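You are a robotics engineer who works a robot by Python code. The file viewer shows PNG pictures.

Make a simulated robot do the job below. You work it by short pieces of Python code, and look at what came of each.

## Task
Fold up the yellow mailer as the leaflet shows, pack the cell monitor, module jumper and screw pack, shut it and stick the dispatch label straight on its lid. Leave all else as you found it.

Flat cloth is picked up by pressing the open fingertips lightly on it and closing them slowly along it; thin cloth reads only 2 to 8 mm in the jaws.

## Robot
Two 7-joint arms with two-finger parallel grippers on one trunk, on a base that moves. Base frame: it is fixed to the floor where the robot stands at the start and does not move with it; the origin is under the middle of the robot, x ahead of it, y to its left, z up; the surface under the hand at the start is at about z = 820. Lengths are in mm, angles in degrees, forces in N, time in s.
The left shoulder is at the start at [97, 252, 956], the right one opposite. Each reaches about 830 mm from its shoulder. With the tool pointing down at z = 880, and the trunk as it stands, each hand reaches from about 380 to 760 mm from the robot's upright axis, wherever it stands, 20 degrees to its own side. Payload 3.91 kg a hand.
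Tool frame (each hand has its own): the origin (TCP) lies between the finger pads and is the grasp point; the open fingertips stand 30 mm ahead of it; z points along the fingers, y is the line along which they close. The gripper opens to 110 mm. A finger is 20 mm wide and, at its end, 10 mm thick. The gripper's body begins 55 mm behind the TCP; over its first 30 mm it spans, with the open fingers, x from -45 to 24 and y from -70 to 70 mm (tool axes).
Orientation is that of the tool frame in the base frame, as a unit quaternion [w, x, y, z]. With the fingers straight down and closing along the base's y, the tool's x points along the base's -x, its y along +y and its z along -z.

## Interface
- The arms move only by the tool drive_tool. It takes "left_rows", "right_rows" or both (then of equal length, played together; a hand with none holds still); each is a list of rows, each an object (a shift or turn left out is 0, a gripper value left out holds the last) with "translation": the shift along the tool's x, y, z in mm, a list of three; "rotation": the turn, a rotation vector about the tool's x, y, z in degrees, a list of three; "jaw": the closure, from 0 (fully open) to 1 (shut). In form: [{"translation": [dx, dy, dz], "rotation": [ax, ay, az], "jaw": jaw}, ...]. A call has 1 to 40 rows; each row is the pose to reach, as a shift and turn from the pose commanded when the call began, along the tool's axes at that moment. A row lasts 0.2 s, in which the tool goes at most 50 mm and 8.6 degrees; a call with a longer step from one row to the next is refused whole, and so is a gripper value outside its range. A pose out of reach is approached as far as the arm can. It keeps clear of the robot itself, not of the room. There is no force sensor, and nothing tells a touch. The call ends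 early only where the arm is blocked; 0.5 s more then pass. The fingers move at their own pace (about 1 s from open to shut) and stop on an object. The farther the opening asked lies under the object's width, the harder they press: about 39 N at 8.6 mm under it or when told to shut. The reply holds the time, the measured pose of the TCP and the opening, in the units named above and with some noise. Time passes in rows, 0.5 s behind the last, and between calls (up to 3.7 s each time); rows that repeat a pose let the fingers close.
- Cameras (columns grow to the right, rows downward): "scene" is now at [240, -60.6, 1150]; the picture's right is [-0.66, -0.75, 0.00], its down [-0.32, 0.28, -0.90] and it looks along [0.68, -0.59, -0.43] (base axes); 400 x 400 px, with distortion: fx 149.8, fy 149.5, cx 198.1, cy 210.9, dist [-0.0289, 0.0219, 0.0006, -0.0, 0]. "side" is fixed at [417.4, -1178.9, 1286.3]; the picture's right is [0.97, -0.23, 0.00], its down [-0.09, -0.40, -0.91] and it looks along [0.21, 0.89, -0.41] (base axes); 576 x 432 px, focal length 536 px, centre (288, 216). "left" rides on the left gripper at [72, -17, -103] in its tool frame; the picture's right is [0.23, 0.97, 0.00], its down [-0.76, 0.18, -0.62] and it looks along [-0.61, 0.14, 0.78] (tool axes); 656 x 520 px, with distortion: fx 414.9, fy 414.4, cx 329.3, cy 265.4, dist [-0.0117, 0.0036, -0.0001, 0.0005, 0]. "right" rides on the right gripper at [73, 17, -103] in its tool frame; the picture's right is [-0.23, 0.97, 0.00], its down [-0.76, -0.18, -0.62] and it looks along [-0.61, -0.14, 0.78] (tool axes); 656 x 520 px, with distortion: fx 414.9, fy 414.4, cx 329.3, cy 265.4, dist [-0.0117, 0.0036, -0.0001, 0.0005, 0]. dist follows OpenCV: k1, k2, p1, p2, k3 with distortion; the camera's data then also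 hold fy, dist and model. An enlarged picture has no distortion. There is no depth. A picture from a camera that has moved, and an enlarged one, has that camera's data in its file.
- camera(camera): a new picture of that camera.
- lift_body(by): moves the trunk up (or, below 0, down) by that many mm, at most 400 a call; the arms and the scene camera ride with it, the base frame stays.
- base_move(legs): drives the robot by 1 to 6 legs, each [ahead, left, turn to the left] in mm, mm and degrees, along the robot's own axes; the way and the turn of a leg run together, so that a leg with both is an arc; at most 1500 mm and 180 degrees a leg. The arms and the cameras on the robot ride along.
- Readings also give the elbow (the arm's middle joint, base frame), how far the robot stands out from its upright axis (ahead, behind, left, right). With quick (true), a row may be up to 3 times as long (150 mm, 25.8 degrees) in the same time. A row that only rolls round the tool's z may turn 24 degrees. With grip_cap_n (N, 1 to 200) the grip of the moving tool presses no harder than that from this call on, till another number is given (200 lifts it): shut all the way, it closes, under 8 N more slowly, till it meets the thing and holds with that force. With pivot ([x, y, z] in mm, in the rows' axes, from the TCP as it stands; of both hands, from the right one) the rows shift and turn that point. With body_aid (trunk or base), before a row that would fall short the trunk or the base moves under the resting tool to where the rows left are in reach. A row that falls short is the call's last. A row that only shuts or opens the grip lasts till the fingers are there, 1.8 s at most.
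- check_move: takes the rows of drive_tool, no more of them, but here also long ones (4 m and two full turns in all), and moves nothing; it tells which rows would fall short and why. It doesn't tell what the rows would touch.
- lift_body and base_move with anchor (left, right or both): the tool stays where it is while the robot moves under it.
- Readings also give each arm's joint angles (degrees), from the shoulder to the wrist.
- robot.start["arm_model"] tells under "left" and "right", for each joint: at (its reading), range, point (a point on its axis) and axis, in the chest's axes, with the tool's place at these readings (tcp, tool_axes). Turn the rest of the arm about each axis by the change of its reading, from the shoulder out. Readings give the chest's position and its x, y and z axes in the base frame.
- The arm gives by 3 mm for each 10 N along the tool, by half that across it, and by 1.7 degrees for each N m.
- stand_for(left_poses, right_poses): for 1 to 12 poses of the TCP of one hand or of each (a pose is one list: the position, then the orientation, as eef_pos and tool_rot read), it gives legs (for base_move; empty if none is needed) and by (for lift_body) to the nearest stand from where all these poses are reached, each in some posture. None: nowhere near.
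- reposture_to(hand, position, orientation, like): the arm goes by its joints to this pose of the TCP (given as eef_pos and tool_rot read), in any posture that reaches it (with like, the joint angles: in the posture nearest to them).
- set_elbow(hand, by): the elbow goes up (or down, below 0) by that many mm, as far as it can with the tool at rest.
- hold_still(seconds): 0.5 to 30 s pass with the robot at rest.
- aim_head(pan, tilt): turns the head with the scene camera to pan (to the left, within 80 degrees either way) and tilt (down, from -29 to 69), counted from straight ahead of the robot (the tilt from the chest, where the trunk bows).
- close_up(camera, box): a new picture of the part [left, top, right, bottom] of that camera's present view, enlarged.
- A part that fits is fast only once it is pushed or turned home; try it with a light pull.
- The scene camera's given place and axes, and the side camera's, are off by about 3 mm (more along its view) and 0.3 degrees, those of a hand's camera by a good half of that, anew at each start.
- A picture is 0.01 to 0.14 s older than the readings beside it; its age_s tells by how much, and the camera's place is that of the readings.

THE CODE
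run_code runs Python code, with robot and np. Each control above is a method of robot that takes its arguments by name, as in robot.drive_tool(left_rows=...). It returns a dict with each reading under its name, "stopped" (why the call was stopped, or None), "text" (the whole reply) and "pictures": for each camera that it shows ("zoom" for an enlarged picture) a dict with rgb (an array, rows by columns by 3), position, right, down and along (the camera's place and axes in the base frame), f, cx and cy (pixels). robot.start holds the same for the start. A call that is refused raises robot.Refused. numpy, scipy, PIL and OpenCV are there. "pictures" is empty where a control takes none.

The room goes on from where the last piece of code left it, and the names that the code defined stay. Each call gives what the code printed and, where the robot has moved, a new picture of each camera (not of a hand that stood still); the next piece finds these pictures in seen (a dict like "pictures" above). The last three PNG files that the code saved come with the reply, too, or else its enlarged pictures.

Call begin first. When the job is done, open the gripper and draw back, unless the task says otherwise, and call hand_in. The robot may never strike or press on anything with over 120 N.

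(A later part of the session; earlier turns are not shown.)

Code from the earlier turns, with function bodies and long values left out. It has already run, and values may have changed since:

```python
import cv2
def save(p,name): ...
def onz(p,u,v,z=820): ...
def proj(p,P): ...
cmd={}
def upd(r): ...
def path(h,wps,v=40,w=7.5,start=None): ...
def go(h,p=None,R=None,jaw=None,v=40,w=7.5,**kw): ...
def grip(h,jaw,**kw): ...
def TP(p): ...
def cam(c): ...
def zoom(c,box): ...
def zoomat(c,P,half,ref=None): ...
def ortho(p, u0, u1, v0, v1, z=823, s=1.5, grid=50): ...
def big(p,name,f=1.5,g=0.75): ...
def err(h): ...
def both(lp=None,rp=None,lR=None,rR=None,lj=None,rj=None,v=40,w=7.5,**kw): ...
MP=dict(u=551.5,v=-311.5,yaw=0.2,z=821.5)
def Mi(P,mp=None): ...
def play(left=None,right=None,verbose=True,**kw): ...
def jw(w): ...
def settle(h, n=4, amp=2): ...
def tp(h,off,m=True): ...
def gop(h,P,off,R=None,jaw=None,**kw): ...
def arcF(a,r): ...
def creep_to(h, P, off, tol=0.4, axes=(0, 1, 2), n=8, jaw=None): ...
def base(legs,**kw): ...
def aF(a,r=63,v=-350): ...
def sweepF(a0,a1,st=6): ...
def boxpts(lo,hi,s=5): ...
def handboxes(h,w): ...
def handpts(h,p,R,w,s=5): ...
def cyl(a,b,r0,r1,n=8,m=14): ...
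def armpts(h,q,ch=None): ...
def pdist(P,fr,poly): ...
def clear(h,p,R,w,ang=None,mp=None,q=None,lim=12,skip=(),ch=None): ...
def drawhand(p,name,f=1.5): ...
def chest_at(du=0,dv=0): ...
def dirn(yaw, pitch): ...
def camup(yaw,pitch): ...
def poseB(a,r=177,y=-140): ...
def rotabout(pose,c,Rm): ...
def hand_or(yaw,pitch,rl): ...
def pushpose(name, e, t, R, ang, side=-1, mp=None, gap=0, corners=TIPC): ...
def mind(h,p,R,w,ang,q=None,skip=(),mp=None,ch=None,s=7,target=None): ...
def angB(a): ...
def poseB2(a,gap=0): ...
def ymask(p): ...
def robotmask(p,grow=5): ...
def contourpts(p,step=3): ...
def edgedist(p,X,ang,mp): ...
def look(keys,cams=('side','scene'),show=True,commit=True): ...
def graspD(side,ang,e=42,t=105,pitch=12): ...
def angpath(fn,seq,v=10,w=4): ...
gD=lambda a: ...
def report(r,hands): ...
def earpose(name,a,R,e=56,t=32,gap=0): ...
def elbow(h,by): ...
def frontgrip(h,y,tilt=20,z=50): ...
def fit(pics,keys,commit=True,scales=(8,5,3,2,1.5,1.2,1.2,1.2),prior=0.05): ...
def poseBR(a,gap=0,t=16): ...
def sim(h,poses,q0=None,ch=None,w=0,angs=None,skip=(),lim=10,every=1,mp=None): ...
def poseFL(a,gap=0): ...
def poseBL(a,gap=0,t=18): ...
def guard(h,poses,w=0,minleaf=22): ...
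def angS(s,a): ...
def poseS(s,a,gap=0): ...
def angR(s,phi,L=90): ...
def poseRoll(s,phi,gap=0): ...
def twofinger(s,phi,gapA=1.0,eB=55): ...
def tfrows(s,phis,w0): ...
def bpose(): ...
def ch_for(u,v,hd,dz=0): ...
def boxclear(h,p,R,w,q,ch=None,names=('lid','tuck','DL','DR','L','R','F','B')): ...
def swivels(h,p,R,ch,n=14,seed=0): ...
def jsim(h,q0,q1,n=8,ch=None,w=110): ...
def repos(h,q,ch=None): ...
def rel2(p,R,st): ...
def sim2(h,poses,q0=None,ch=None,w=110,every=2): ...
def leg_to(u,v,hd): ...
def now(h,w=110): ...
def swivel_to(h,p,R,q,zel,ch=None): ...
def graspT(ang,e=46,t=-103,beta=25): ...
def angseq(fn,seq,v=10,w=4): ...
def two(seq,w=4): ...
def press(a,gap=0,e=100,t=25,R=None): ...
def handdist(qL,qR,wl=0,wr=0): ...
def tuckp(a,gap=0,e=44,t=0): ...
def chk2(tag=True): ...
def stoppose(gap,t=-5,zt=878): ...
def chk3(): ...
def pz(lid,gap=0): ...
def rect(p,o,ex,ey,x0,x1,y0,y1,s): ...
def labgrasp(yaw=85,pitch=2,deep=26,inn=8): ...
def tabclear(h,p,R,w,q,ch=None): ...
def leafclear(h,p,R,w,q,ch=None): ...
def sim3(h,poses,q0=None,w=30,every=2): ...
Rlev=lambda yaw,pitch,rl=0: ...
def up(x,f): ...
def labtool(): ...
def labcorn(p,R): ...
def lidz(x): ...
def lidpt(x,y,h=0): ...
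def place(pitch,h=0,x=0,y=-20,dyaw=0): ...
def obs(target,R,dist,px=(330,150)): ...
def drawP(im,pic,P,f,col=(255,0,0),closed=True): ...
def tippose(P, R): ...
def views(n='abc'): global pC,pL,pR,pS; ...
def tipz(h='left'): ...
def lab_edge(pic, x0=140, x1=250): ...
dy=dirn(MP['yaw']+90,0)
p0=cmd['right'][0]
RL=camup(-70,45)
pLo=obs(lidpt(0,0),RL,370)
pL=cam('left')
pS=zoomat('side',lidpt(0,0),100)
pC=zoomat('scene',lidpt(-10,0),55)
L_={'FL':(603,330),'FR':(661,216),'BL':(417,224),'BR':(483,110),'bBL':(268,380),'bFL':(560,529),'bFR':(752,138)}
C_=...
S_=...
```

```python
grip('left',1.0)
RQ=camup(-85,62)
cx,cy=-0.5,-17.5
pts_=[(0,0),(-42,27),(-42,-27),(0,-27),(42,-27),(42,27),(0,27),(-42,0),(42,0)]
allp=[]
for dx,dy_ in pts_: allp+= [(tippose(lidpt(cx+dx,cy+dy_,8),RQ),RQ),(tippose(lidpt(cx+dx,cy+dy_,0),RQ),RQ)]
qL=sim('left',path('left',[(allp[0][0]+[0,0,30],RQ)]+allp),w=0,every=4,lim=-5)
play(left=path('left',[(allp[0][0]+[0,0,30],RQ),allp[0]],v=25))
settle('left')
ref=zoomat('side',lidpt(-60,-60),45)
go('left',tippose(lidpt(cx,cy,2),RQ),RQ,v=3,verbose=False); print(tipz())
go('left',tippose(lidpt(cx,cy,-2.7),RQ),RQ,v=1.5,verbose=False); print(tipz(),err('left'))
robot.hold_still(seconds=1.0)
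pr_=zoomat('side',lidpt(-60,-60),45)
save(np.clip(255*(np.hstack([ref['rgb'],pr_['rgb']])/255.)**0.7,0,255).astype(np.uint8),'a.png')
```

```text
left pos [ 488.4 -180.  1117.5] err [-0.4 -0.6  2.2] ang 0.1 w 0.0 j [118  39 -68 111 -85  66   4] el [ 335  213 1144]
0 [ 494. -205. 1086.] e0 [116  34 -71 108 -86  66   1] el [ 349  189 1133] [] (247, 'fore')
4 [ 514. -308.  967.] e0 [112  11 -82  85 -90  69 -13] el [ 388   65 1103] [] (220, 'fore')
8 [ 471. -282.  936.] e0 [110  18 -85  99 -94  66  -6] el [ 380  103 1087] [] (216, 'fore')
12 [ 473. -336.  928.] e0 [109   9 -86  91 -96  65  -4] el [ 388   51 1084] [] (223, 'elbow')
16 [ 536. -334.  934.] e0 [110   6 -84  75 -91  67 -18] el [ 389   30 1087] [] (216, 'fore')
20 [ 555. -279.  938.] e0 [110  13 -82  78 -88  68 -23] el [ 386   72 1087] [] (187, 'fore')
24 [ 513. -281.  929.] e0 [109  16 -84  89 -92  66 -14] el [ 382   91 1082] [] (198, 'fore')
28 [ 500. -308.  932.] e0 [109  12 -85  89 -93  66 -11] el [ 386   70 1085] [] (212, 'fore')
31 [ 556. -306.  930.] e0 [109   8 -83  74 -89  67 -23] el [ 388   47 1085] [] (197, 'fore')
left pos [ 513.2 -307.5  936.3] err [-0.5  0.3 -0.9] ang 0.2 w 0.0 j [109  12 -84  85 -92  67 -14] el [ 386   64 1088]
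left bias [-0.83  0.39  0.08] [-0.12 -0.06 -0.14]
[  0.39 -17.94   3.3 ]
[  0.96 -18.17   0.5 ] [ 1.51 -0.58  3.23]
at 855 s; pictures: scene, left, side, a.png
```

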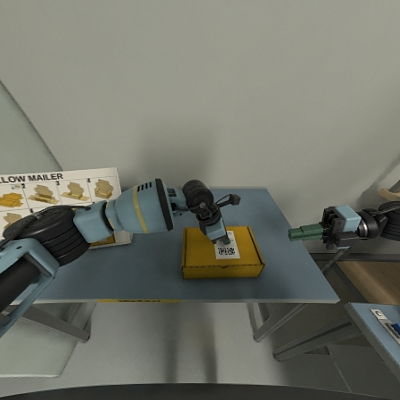

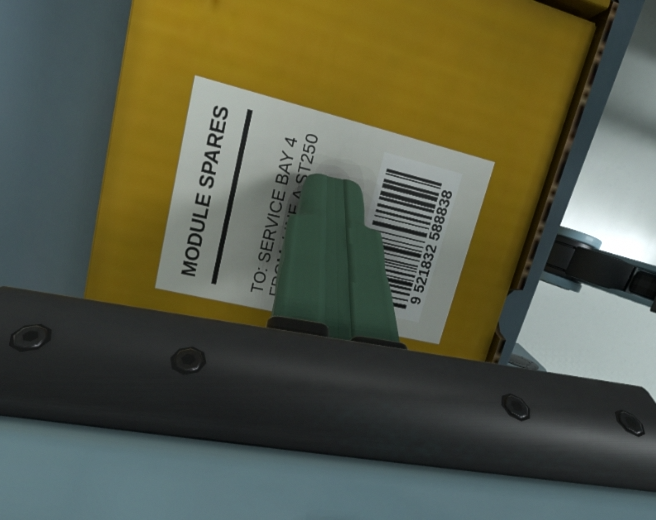

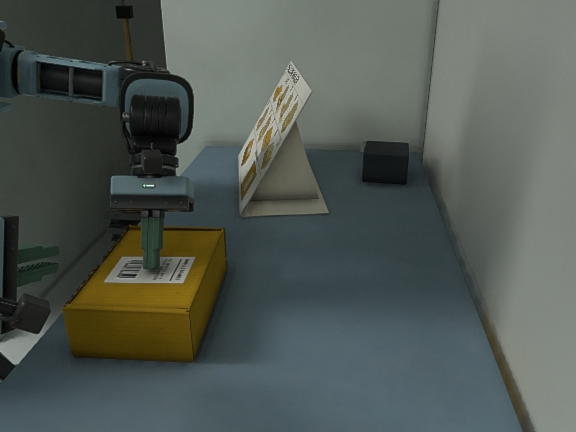

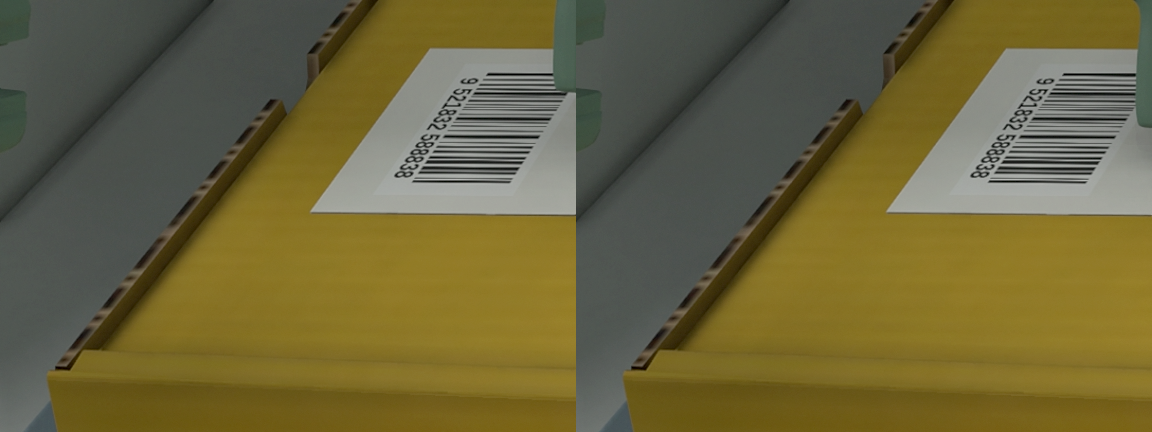

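```python
go('left',cmd['left'][0]+[0,0,10],v=4,verbose=False)
for dx,dy_ in pts_[1:]:
    up_=tippose(lidpt(cx+dx,cy+dy_,8),RQ); mid=tippose(lidpt(cx+dx,cy+dy_,2.5),RQ); dn=tippose(lidpt(cx+dx,cy+dy_,-2.3),RQ)
    seq=path('left',[(up_,RQ)],v=20); seq+=[seq[-1]]
    seq+=path('left',[(mid,RQ)],v=4,start=(up_,RQ))+path('left',[(dn,RQ)],v=1.7,start=(mid,RQ)); seq+=[seq[-1]]*3
    play(left=seq,verbose=False); print((dx,dy_),tipz(),err('left'))
    play(left=path('left',[(up_,RQ)],v=4),verbose=False)
go('left',cmd['left'][0]+[0,0,25],v=15)
pL=cam('left'); pS=zoomat('side',lidpt(0,-10),70); big(pL,'a.png',1.6); big(pS,'b.png',1.6)
```

```text
(-42, 27) [-42.44   9.45  -0.61] [-0.24 -0.03  1.68]
(-42, -27) [-41.57 -45.41  -0.52] [ 0.78 -0.79  1.78]
(0, -27) [  0.96 -42.86   0.  ] [1.27 1.74 2.33]
(42, -27) [ 41.34 -45.5    0.38] [-0.28 -1.01  2.68]
(42, 27) [41.69  9.62  0.39] [-0.08  0.19  2.68]
(0, 27) [1.45 9.62 1.12] [1.65 0.35 3.43]
(-42, 0) [-42.12 -18.16   0.28] [ 0.24 -0.64  2.58]
(42, 0) [ 43.06 -17.98   0.15] [ 1.45 -0.36  2.48]
left pos [ 555.1 -305.8  964.2] err [-0.5  0.3  1.1] ang 0.3 w 0.0 j [112   8 -81  74 -88  70 -21] el [ 390   47 1101]
at 885 s; pictures: scene, left, side, a.png, b.png
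```

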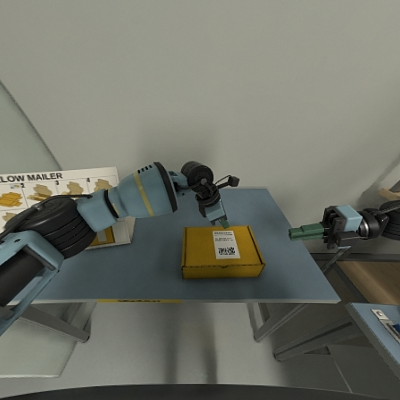

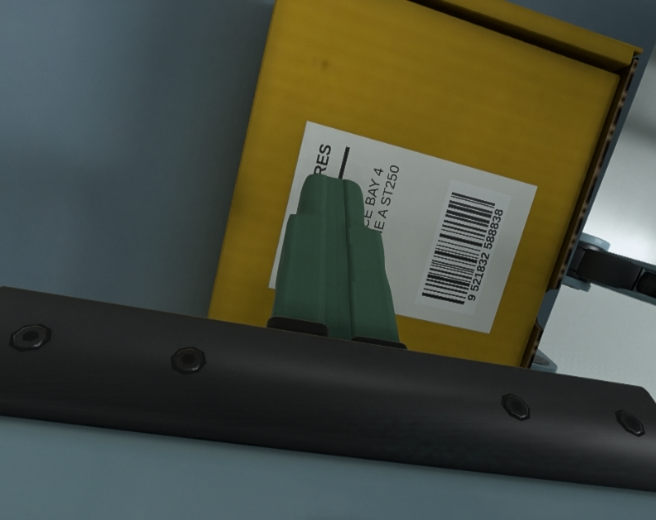

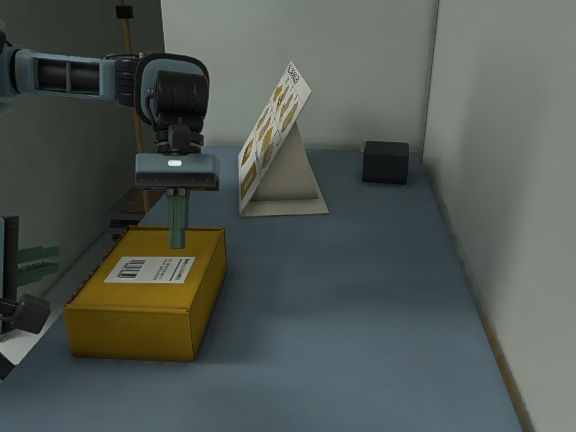

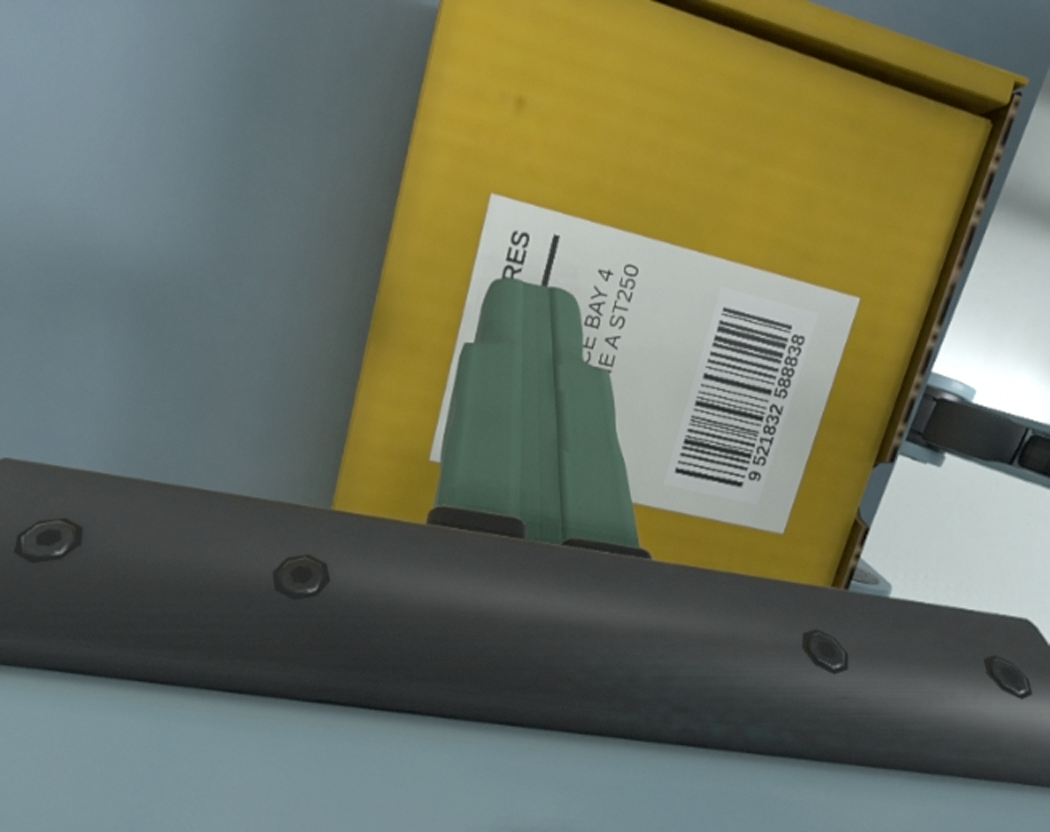

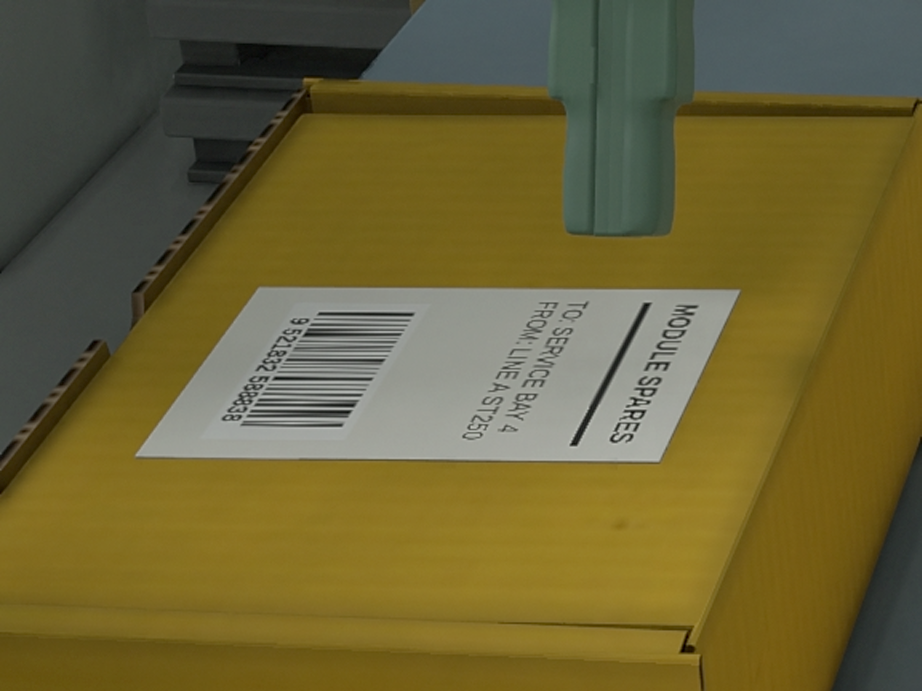

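```python
refS=cam('side'); boxS=None
x_,y_=proj(refS,lidpt(0,-10))[0]; boxS=[x_-85,y_-55,x_+85,y_+72]
s0=zoom('side',boxS)
up_=tippose(lidpt(cx,cy+5,8),RQ); mid=tippose(lidpt(cx,cy+5,2.5),RQ); dn=tippose(lidpt(cx,cy+5,-1.0),RQ)
play(left=path('left',[(up_+[0,0,10],RQ),(up_,RQ)],v=15),verbose=False)
play(left=path('left',[(mid,RQ)],v=4)+path('left',[(dn,RQ)],v=1.7,start=(mid,RQ)),verbose=False); print(tipz(),err('left'))
l0=cam('left')
go('left',dn-3.5*dirn(MP['yaw']+90,0),v=0.7,verbose=False); print(tipz(),err('left'))
l1=cam('left')
go('left',cmd['left'][0]+[0,0,10],v=4,verbose=False); go('left',cmd['left'][0]+[0,20,90],v=25,verbose=False)
s1=zoom('side',boxS)
def shift(a,b,box):
    x0,y0,x1,y1=box; A=cv2.cvtColor(a['rgb'],cv2.COLOR_RGB2GRAY).astype(np.float32); B=cv2.cvtColor(b['rgb'],cv2.COLOR_RGB2GRAY).astype(np.float32)
    m=12; r=cv2.matchTemplate(B[y0-m:y1+m,x0-m:x1+m],A[y0:y1,x0:x1],cv2.TM_CCOEFF_NORMED); _,mx,_,(i,j)=cv2.minMaxLoc(r)
    def sub(a,b,c): return 0.5*(a-c)/(a-2*b+c)
    di=sub(*r[j,i-1:i+2]) if 0<i<2*m else 0; dj=sub(*r[j-1:j+2,i]) if 0<j<2*m else 0
    return round(float(i+di-m),2),round(float(j+dj-m),2),round(mx,3)
print('left cam: label',shift(l0,l1,(160,60,260,200)),'label corner',shift(l0,l1,(450,120,520,200)),'box front corner',shift(l0,l1,(560,14,630,70)))
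save(np.clip(255*(np.hstack([s0['rgb'],s1['rgb']])/255.)**0.7,0,255).astype(np.uint8),'a.png')
save(np.clip(255*(np.hstack([l0['rgb'],l1['rgb']])/255.)**0.7,0,255).astype(np.uint8),'b.png')
```

```text
[  0.83 -12.78   0.4 ] [ 1.19 -0.24  1.43]
[ -0.71 -16.53   0.62] [-0.33 -0.63  1.63]
left cam: label (-1.8, 8.25, 0.983) label corner (-2.24, 7.56, 0.991) box front corner (-2.88, 8.93, 0.994)
at 891 s; pictures: scene, left, side, a.png, b.png
```

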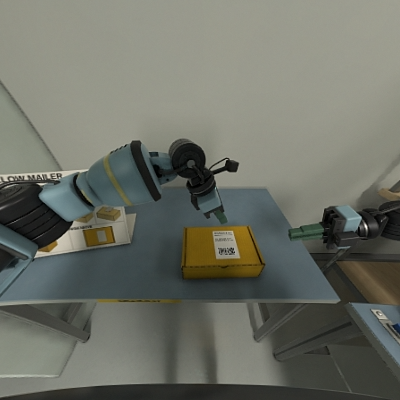

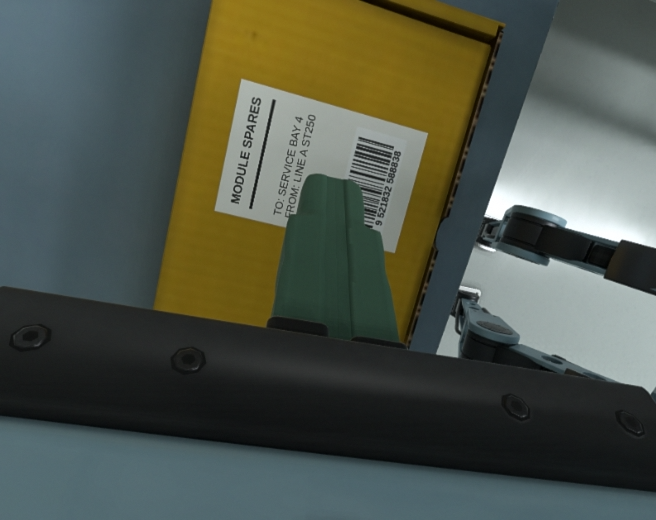

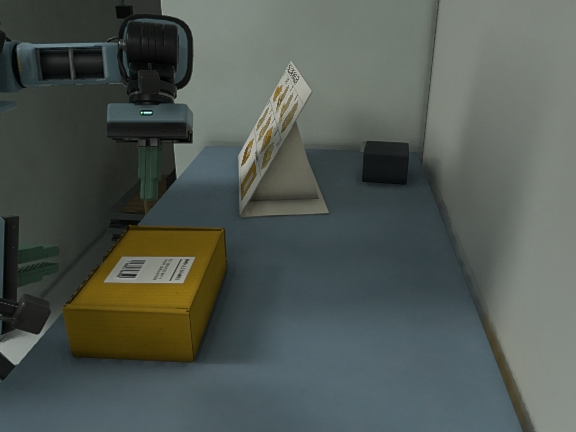

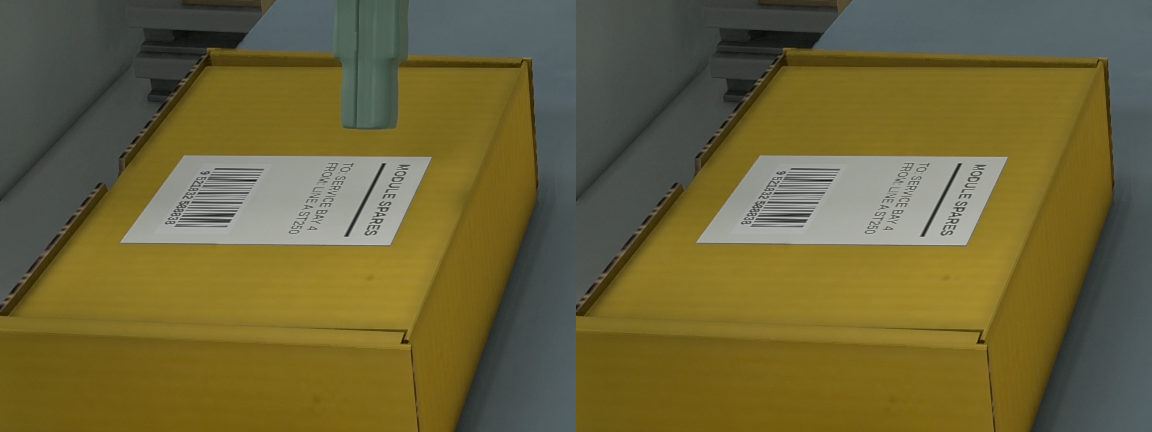

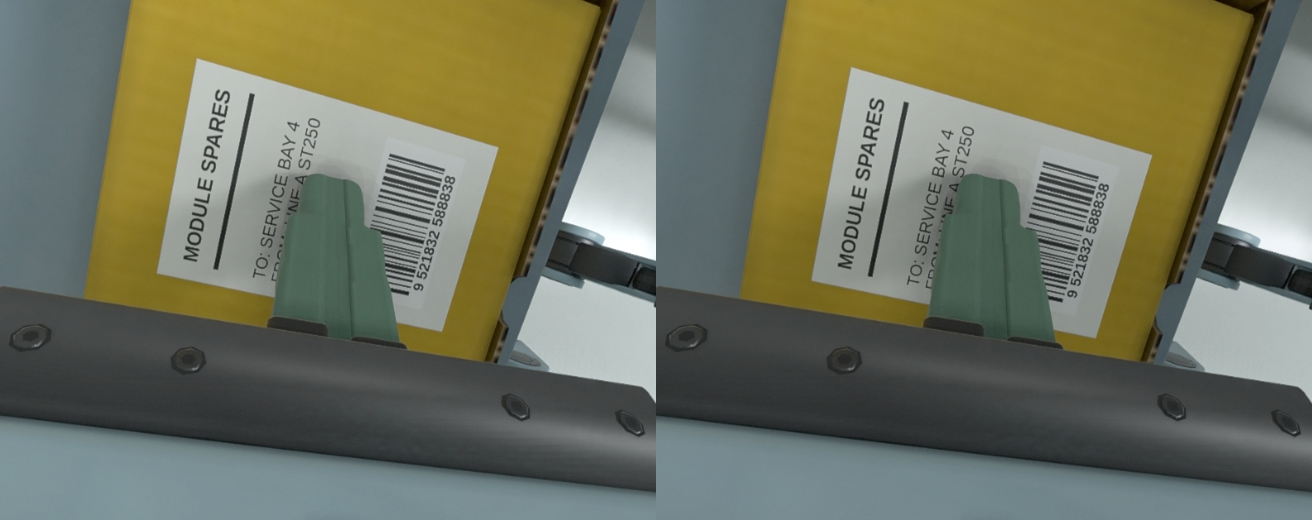

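```python
dn=tippose(lidpt(cx,cy+5,-2.2),RQ)
play(left=path('left',[(up_+[0,0,10],RQ),(up_,RQ)],v=20),verbose=False)
play(left=path('left',[(mid,RQ)],v=4)+path('left',[(dn,RQ)],v=1.7,start=(mid,RQ)),verbose=False); print(tipz(),err('left'))
l0=cam('left')
go('left',dn-4*dirn(MP['yaw']+90,0),v=0.7,verbose=False); print(tipz(),err('left'))
l1=cam('left')
go('left',cmd['left'][0]+[0,0,11],v=4,verbose=False); go('left',cmd['left'][0]+[0,20,90],v=25,verbose=False)
s2=zoom('side',boxS)
print('left cam: label',shift(l0,l1,(160,60,260,200)),'label corner',shift(l0,l1,(450,120,520,200)),'box front corner',shift(l0,l1,(560,14,630,70)))
print('side cam: label',shift(s1,s2,(170,160,400,240)),'box back-right corner',shift(s1,s2,(380,310,440,370)),'box front-left corner',shift(s1,s2,(190,35,240,85)))
save(np.clip(255*(np.hstack([s1['rgb'],s2['rgb']])/255.)**0.7,0,255).astype(np.uint8),'a.png')
```

```text
[  0.43 -13.11   0.51] [ 0.88 -0.56  2.73]
[  0.1  -14.97  -0.39] [0.35 1.5  1.83]
left cam: label (-0.44, 3.17, 0.965) label corner (-0.62, 3.35, 0.99) box front corner (-0.08, 3.01, 0.997)
side cam: label (-0.3, 1.02, 0.951) box back-right corner (-0.36, 1.45, 0.951) box front-left corner (-0.42, 0.67, 0.986)
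at 898 s; pictures: scene, side, a.png
```

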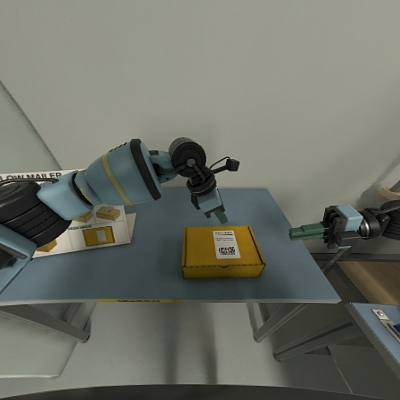

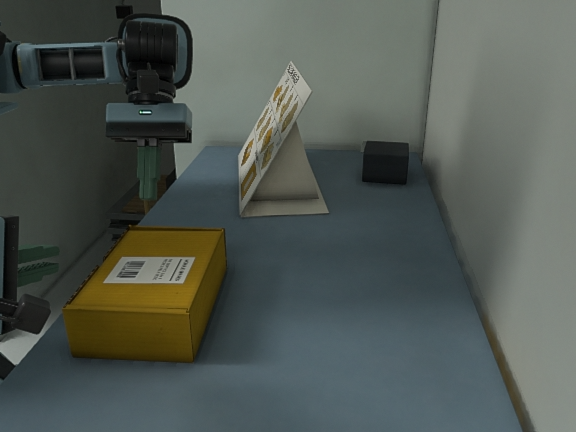

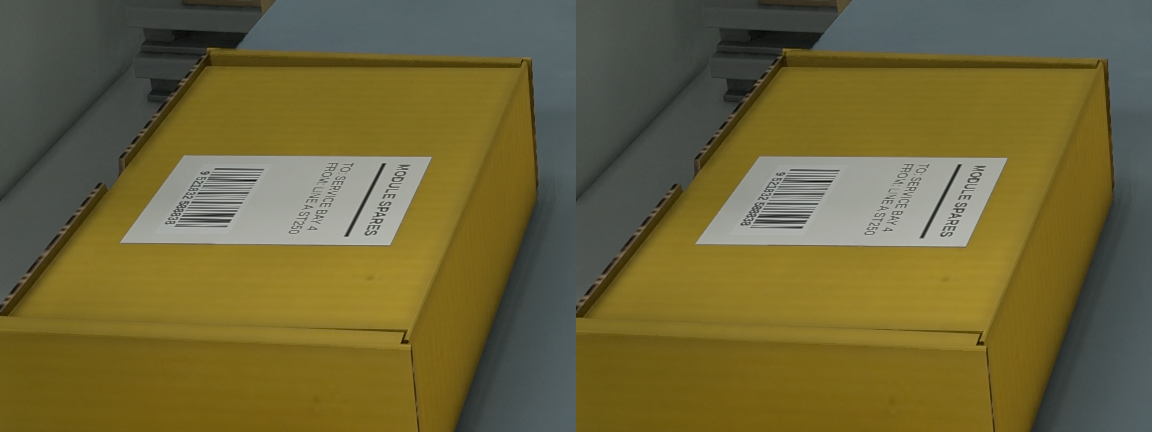

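```python
plL=path('left',[(np.array([470,-150,1130.]),camup(-60,45))],v=30)
plR=path('right',[(np.array([455,-560,1060.]),Rlev(65,10))],v=30)
qL=sim('left',plL,w=110,every=10); qR=sim('right',plR,w=110,every=10)
play(left=plL); play(right=plR)
both(lj=0.0,rj=0.0)
s3=zoom('side',boxS)
upd(robot.hold_still(seconds=15))
s4=zoom('side',boxS)
print('label',shift(s3,s4,(170,160,400,240)),'lid front',shift(s3,s4,(110,150,200,250)))
pC=zoomat('scene',lidpt(-10,0),55); pL=cam('left')
big(s4,'a.png',1.6); big(pC,'b.png',2.4); big(pL,'c.png',1.5)
```

```text
0 [ 506. -264. 1045.] e0 [118  20 -77  94 -85  72  -7] el [ 380  112 1138] [] (237, 'fore')
5 [ 470. -150. 1130.] e0 [121  44 -68 119 -89  66  18] el [ 313  240 1154] [] (255, 'f-')
0 [ 458. -520. 1027.] e0 [ 137   82 -119  108  -13   51   -1] el [ 136 -802 1138] [] 
2 [ 455. -560. 1060.] e0 [ 140   92 -117  112  -12   44    4] el [  79 -811 1120] [] 
left pos [ 470.6 -150.1 1130.9] err [ 0.6 -0.1  0.9] ang 0.2 w 0.0 j [121  44 -68 119 -89  67  18] el [ 312  242 1154]
right pos [ 455.6 -562.2 1060.5] err [ 0.6 -2.2  0.5] ang 0.5 w 8.2 j [ 137   92 -116  112  -12   44    4] el [  80 -811 1122]
left pos [ 470.8 -150.  1130.9] err [0.8 0.  0.9] ang 0.3 w 109.7 j [121  44 -68 119 -89  67  18] el [ 312  242 1154]
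right pos [ 455.8 -562.3 1060.7] err [ 0.8 -2.3  0.7] ang 0.3 w 110.0 j [ 137   92 -116  112  -12   44    3] el [  80 -811 1122]
label (0.0, 0.0, 0.999) lid front (-0.0, -0.0, 1.0)
at 917 s; pictures: scene, right, left, side, a.png, b.png, c.png
```

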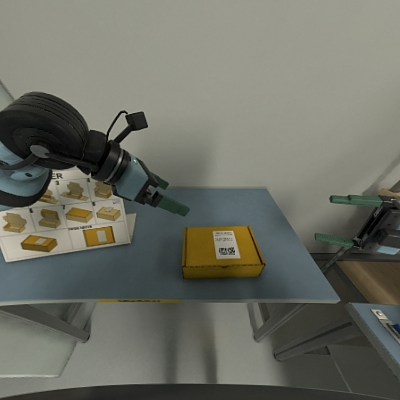

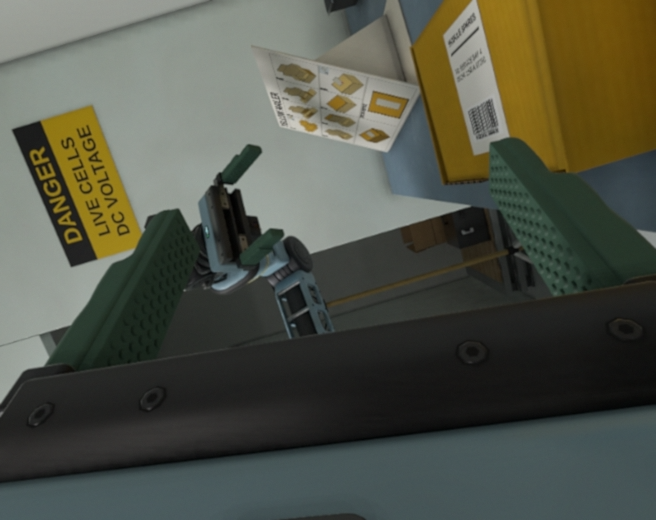

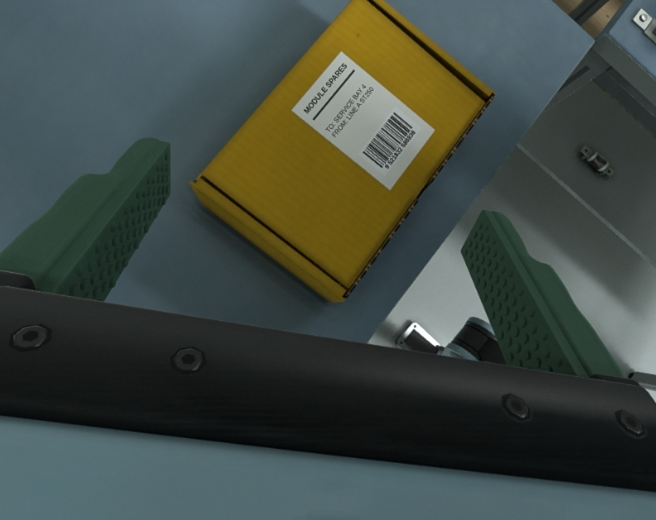

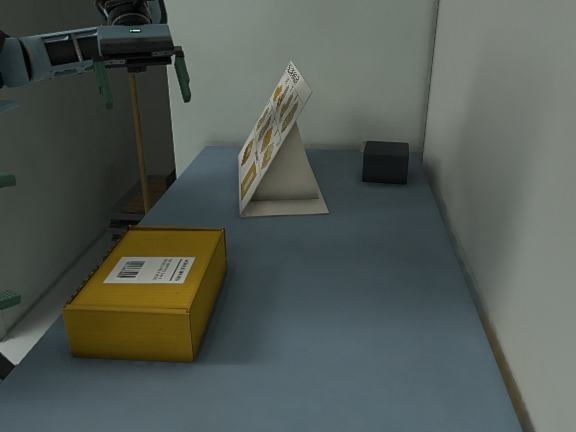

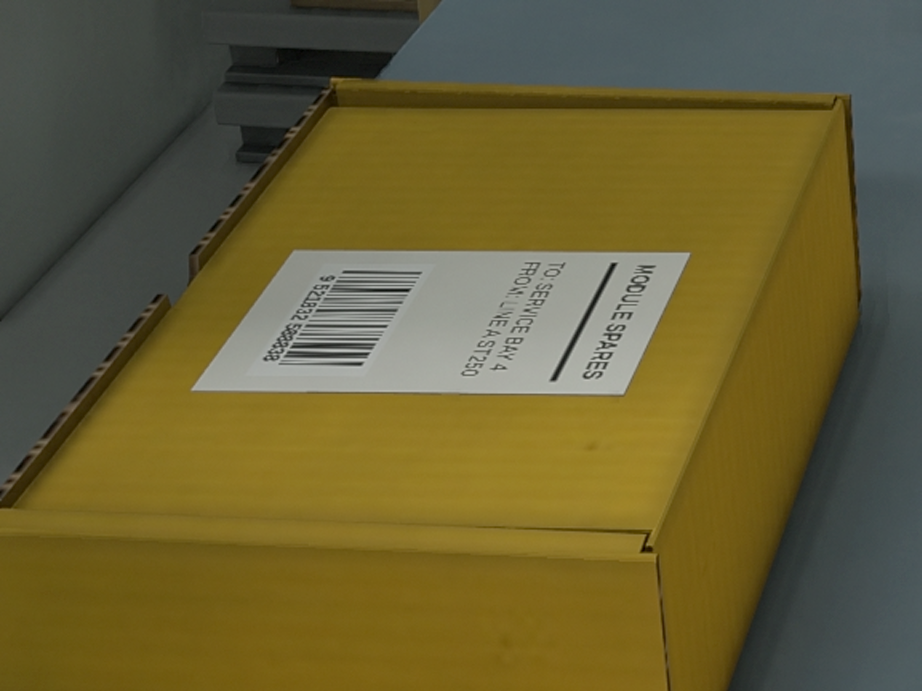

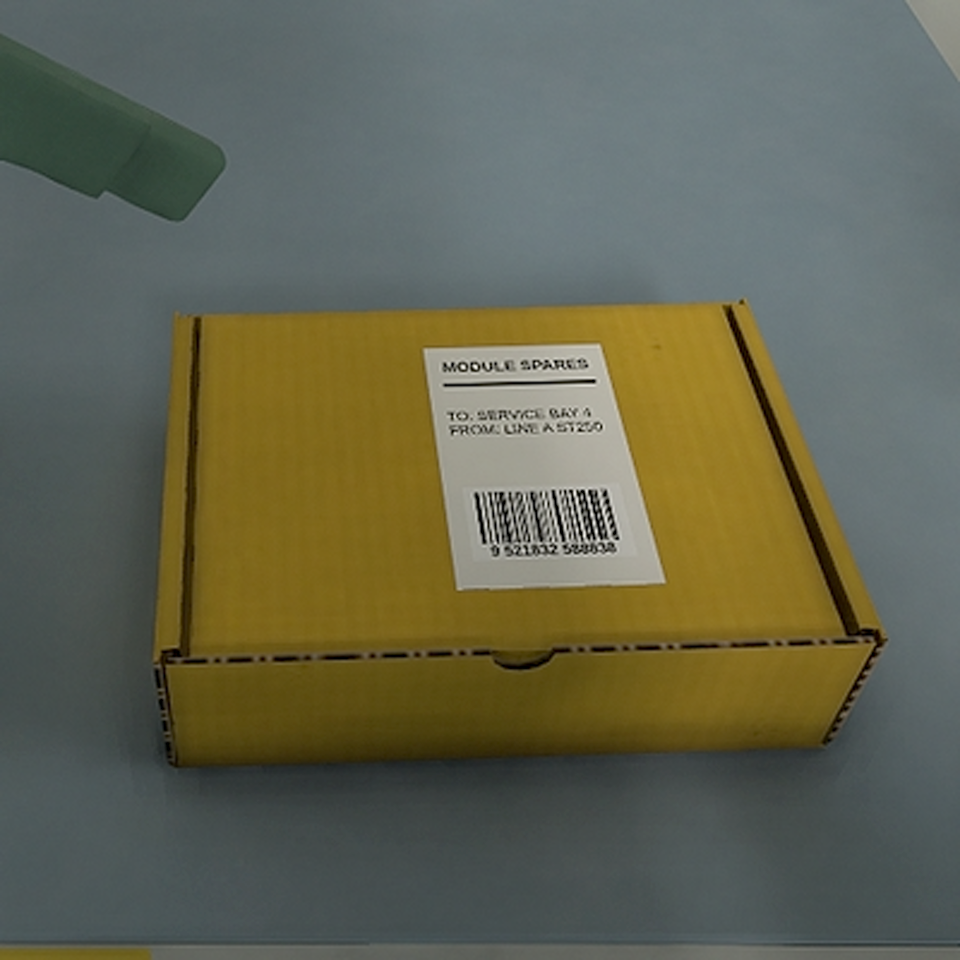

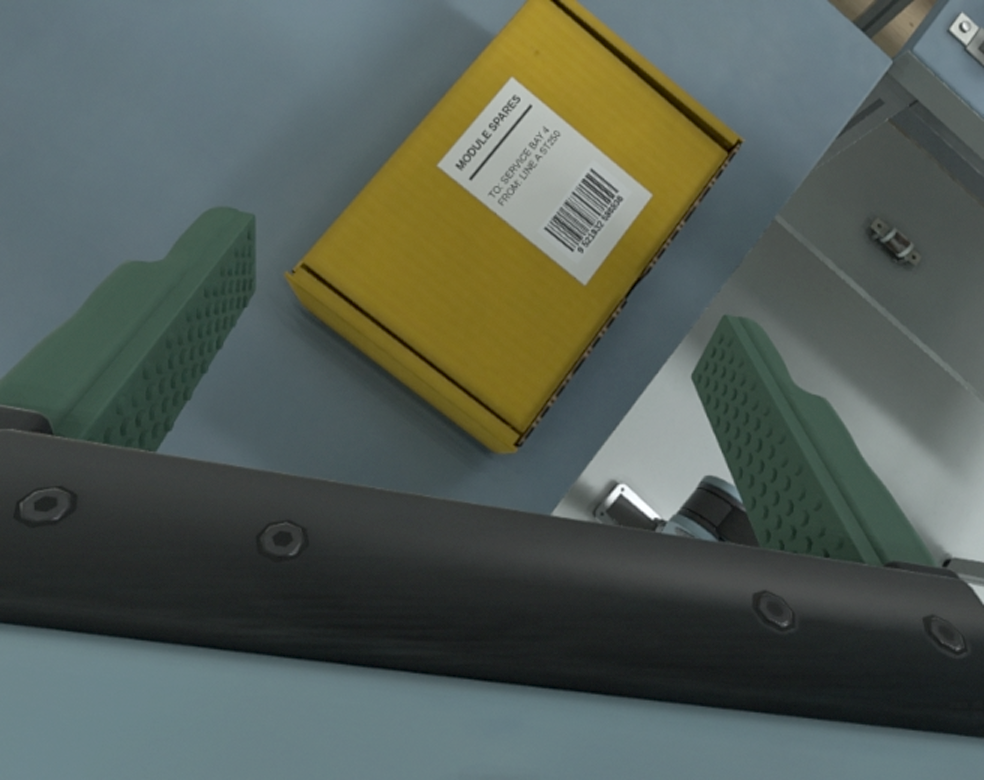

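```python
X=onz(pL,*up((893,242),1.5),15); print('fuse',X)
st={k:TP(v) for k,v in robot.start['pictures'].items()}
for k,v in st.items():
    print(k,proj(v,X),((X-v['position'])@v['along']).round(),v['rgb'].shape)
big(st['scene'],'a.png',2.6); big(st['side'],'b.png',1.8)
save(np.hstack([st['left']['rgb'],st['right']['rgb']]),'c.png')
# other pictures kept from earlier on
keep=[(k,v) for k,v in globals().items() if isinstance(v,dict) and 'rgb' in v and 'position' in v]
for k,v in keep:
    q=proj(v,X)[0]; h,w=v['rgb'].shape[:2]
    if (X-v['position'])@v['along']>0 and 0<q[0]<w and 0<q[1]<h: print(k,q,np.round(v['position']),v['rgb'].shape)
```

```text
fuse [  -94.65 -1240.54    15.  ]
scene [[767.49 631.57]] 621.0 (400, 400, 3)
right [[-612.48 -742.99]] 560.0 (520, 656, 3)
left [[-15740.12 -27039.96]] 262.0 (520, 656, 3)
side [[-1057.46  2039.96]] 362.0 (432, 576, 3)
Z [255.04 304.71] [ 188.  -92. 1168.] (400, 400, 3)
Z2 [199.2  264.52] [  87. -126. 1353.] (400, 400, 3)
s [336.99 374.36] [ 291. -344. 1354.] (400, 400, 3)
Zr [247.86 295.68] [  62. -356. 1348.] (400, 400, 3)
pL [595.11 161.16] [ 474. -122. 1256.] (520, 656, 3)
ZT [313.73 325.12] [ 208.  -23. 1168.] (400, 400, 3)
Lc [480.41  76.26] [ 498. -136. 1092.] (520, 656, 3)
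cl [480.41  76.26] [ 498. -136. 1092.] (520, 656, 3)
sA [336.99 374.36] [ 291. -344. 1354.] (400, 400, 3)
at 917 s; pictures: a.png, b.png, c.png
```

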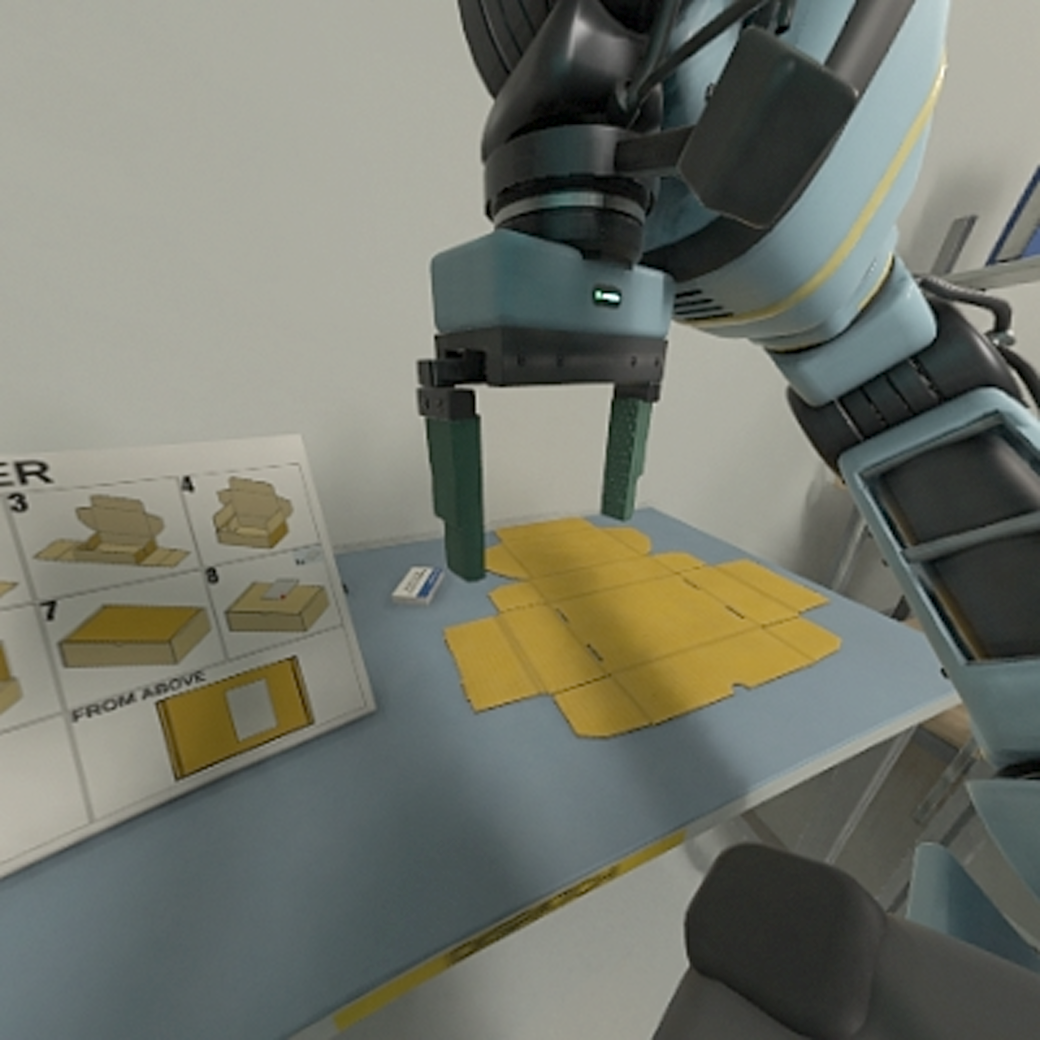

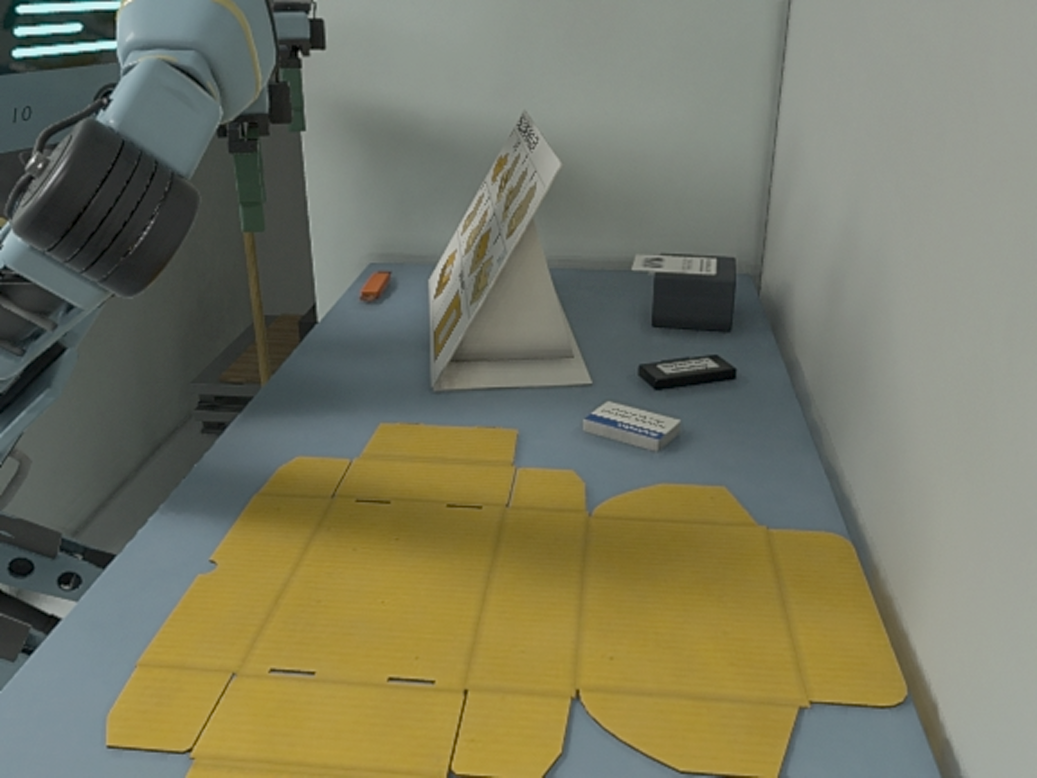

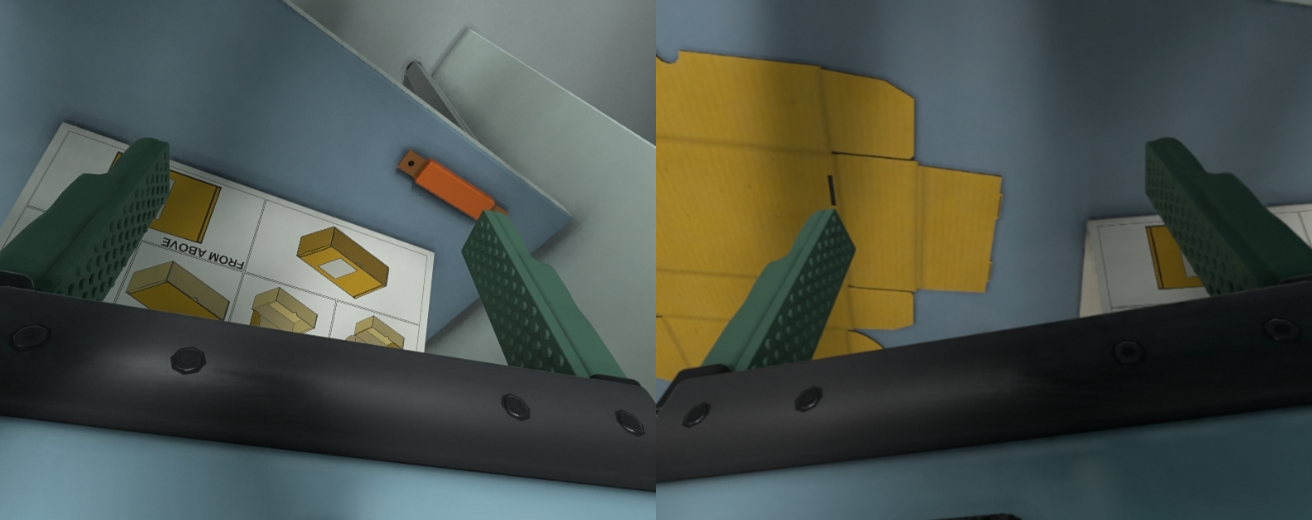

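```python
ims=[]
for k in ('Z','Z2','Zr','ZT','s'):
    v=globals()[k]; im=cv2.resize(v['rgb'],None,fx=1.5,fy=1.5,interpolation=cv2.INTER_CUBIC); im=np.clip(255*(im/255.)**0.7,0,255).astype(np.uint8).copy()
    q=proj(v,X)[0]*1.5; cv2.circle(im,(int(q[0]),int(q[1])),22,(255,0,0),1); cv2.putText(im,k+' '+str(v.get('time_s','')),(5,20),0,0.6,(255,0,0),1); ims.append(im)
save(np.vstack([np.hstack(ims[:2]),np.hstack(ims[2:4])]),'a.png')
upd(robot.aim_head(pan=-75,tilt=45))
pn=cam('scene'); im=cv2.resize(pn['rgb'],None,fx=2.5,fy=2.5,interpolation=cv2.INTER_CUBIC); im=np.clip(255*(im/255.)**0.7,0,255).astype(np.uint8).copy()
q=proj(pn,X)[0]*2.5; cv2.circle(im,(int(q[0]),int(q[1])),25,(255,0,0),1); save(im,'b.png')
```

```text
at 918 s; pictures: scene, side, a.png, b.png
```

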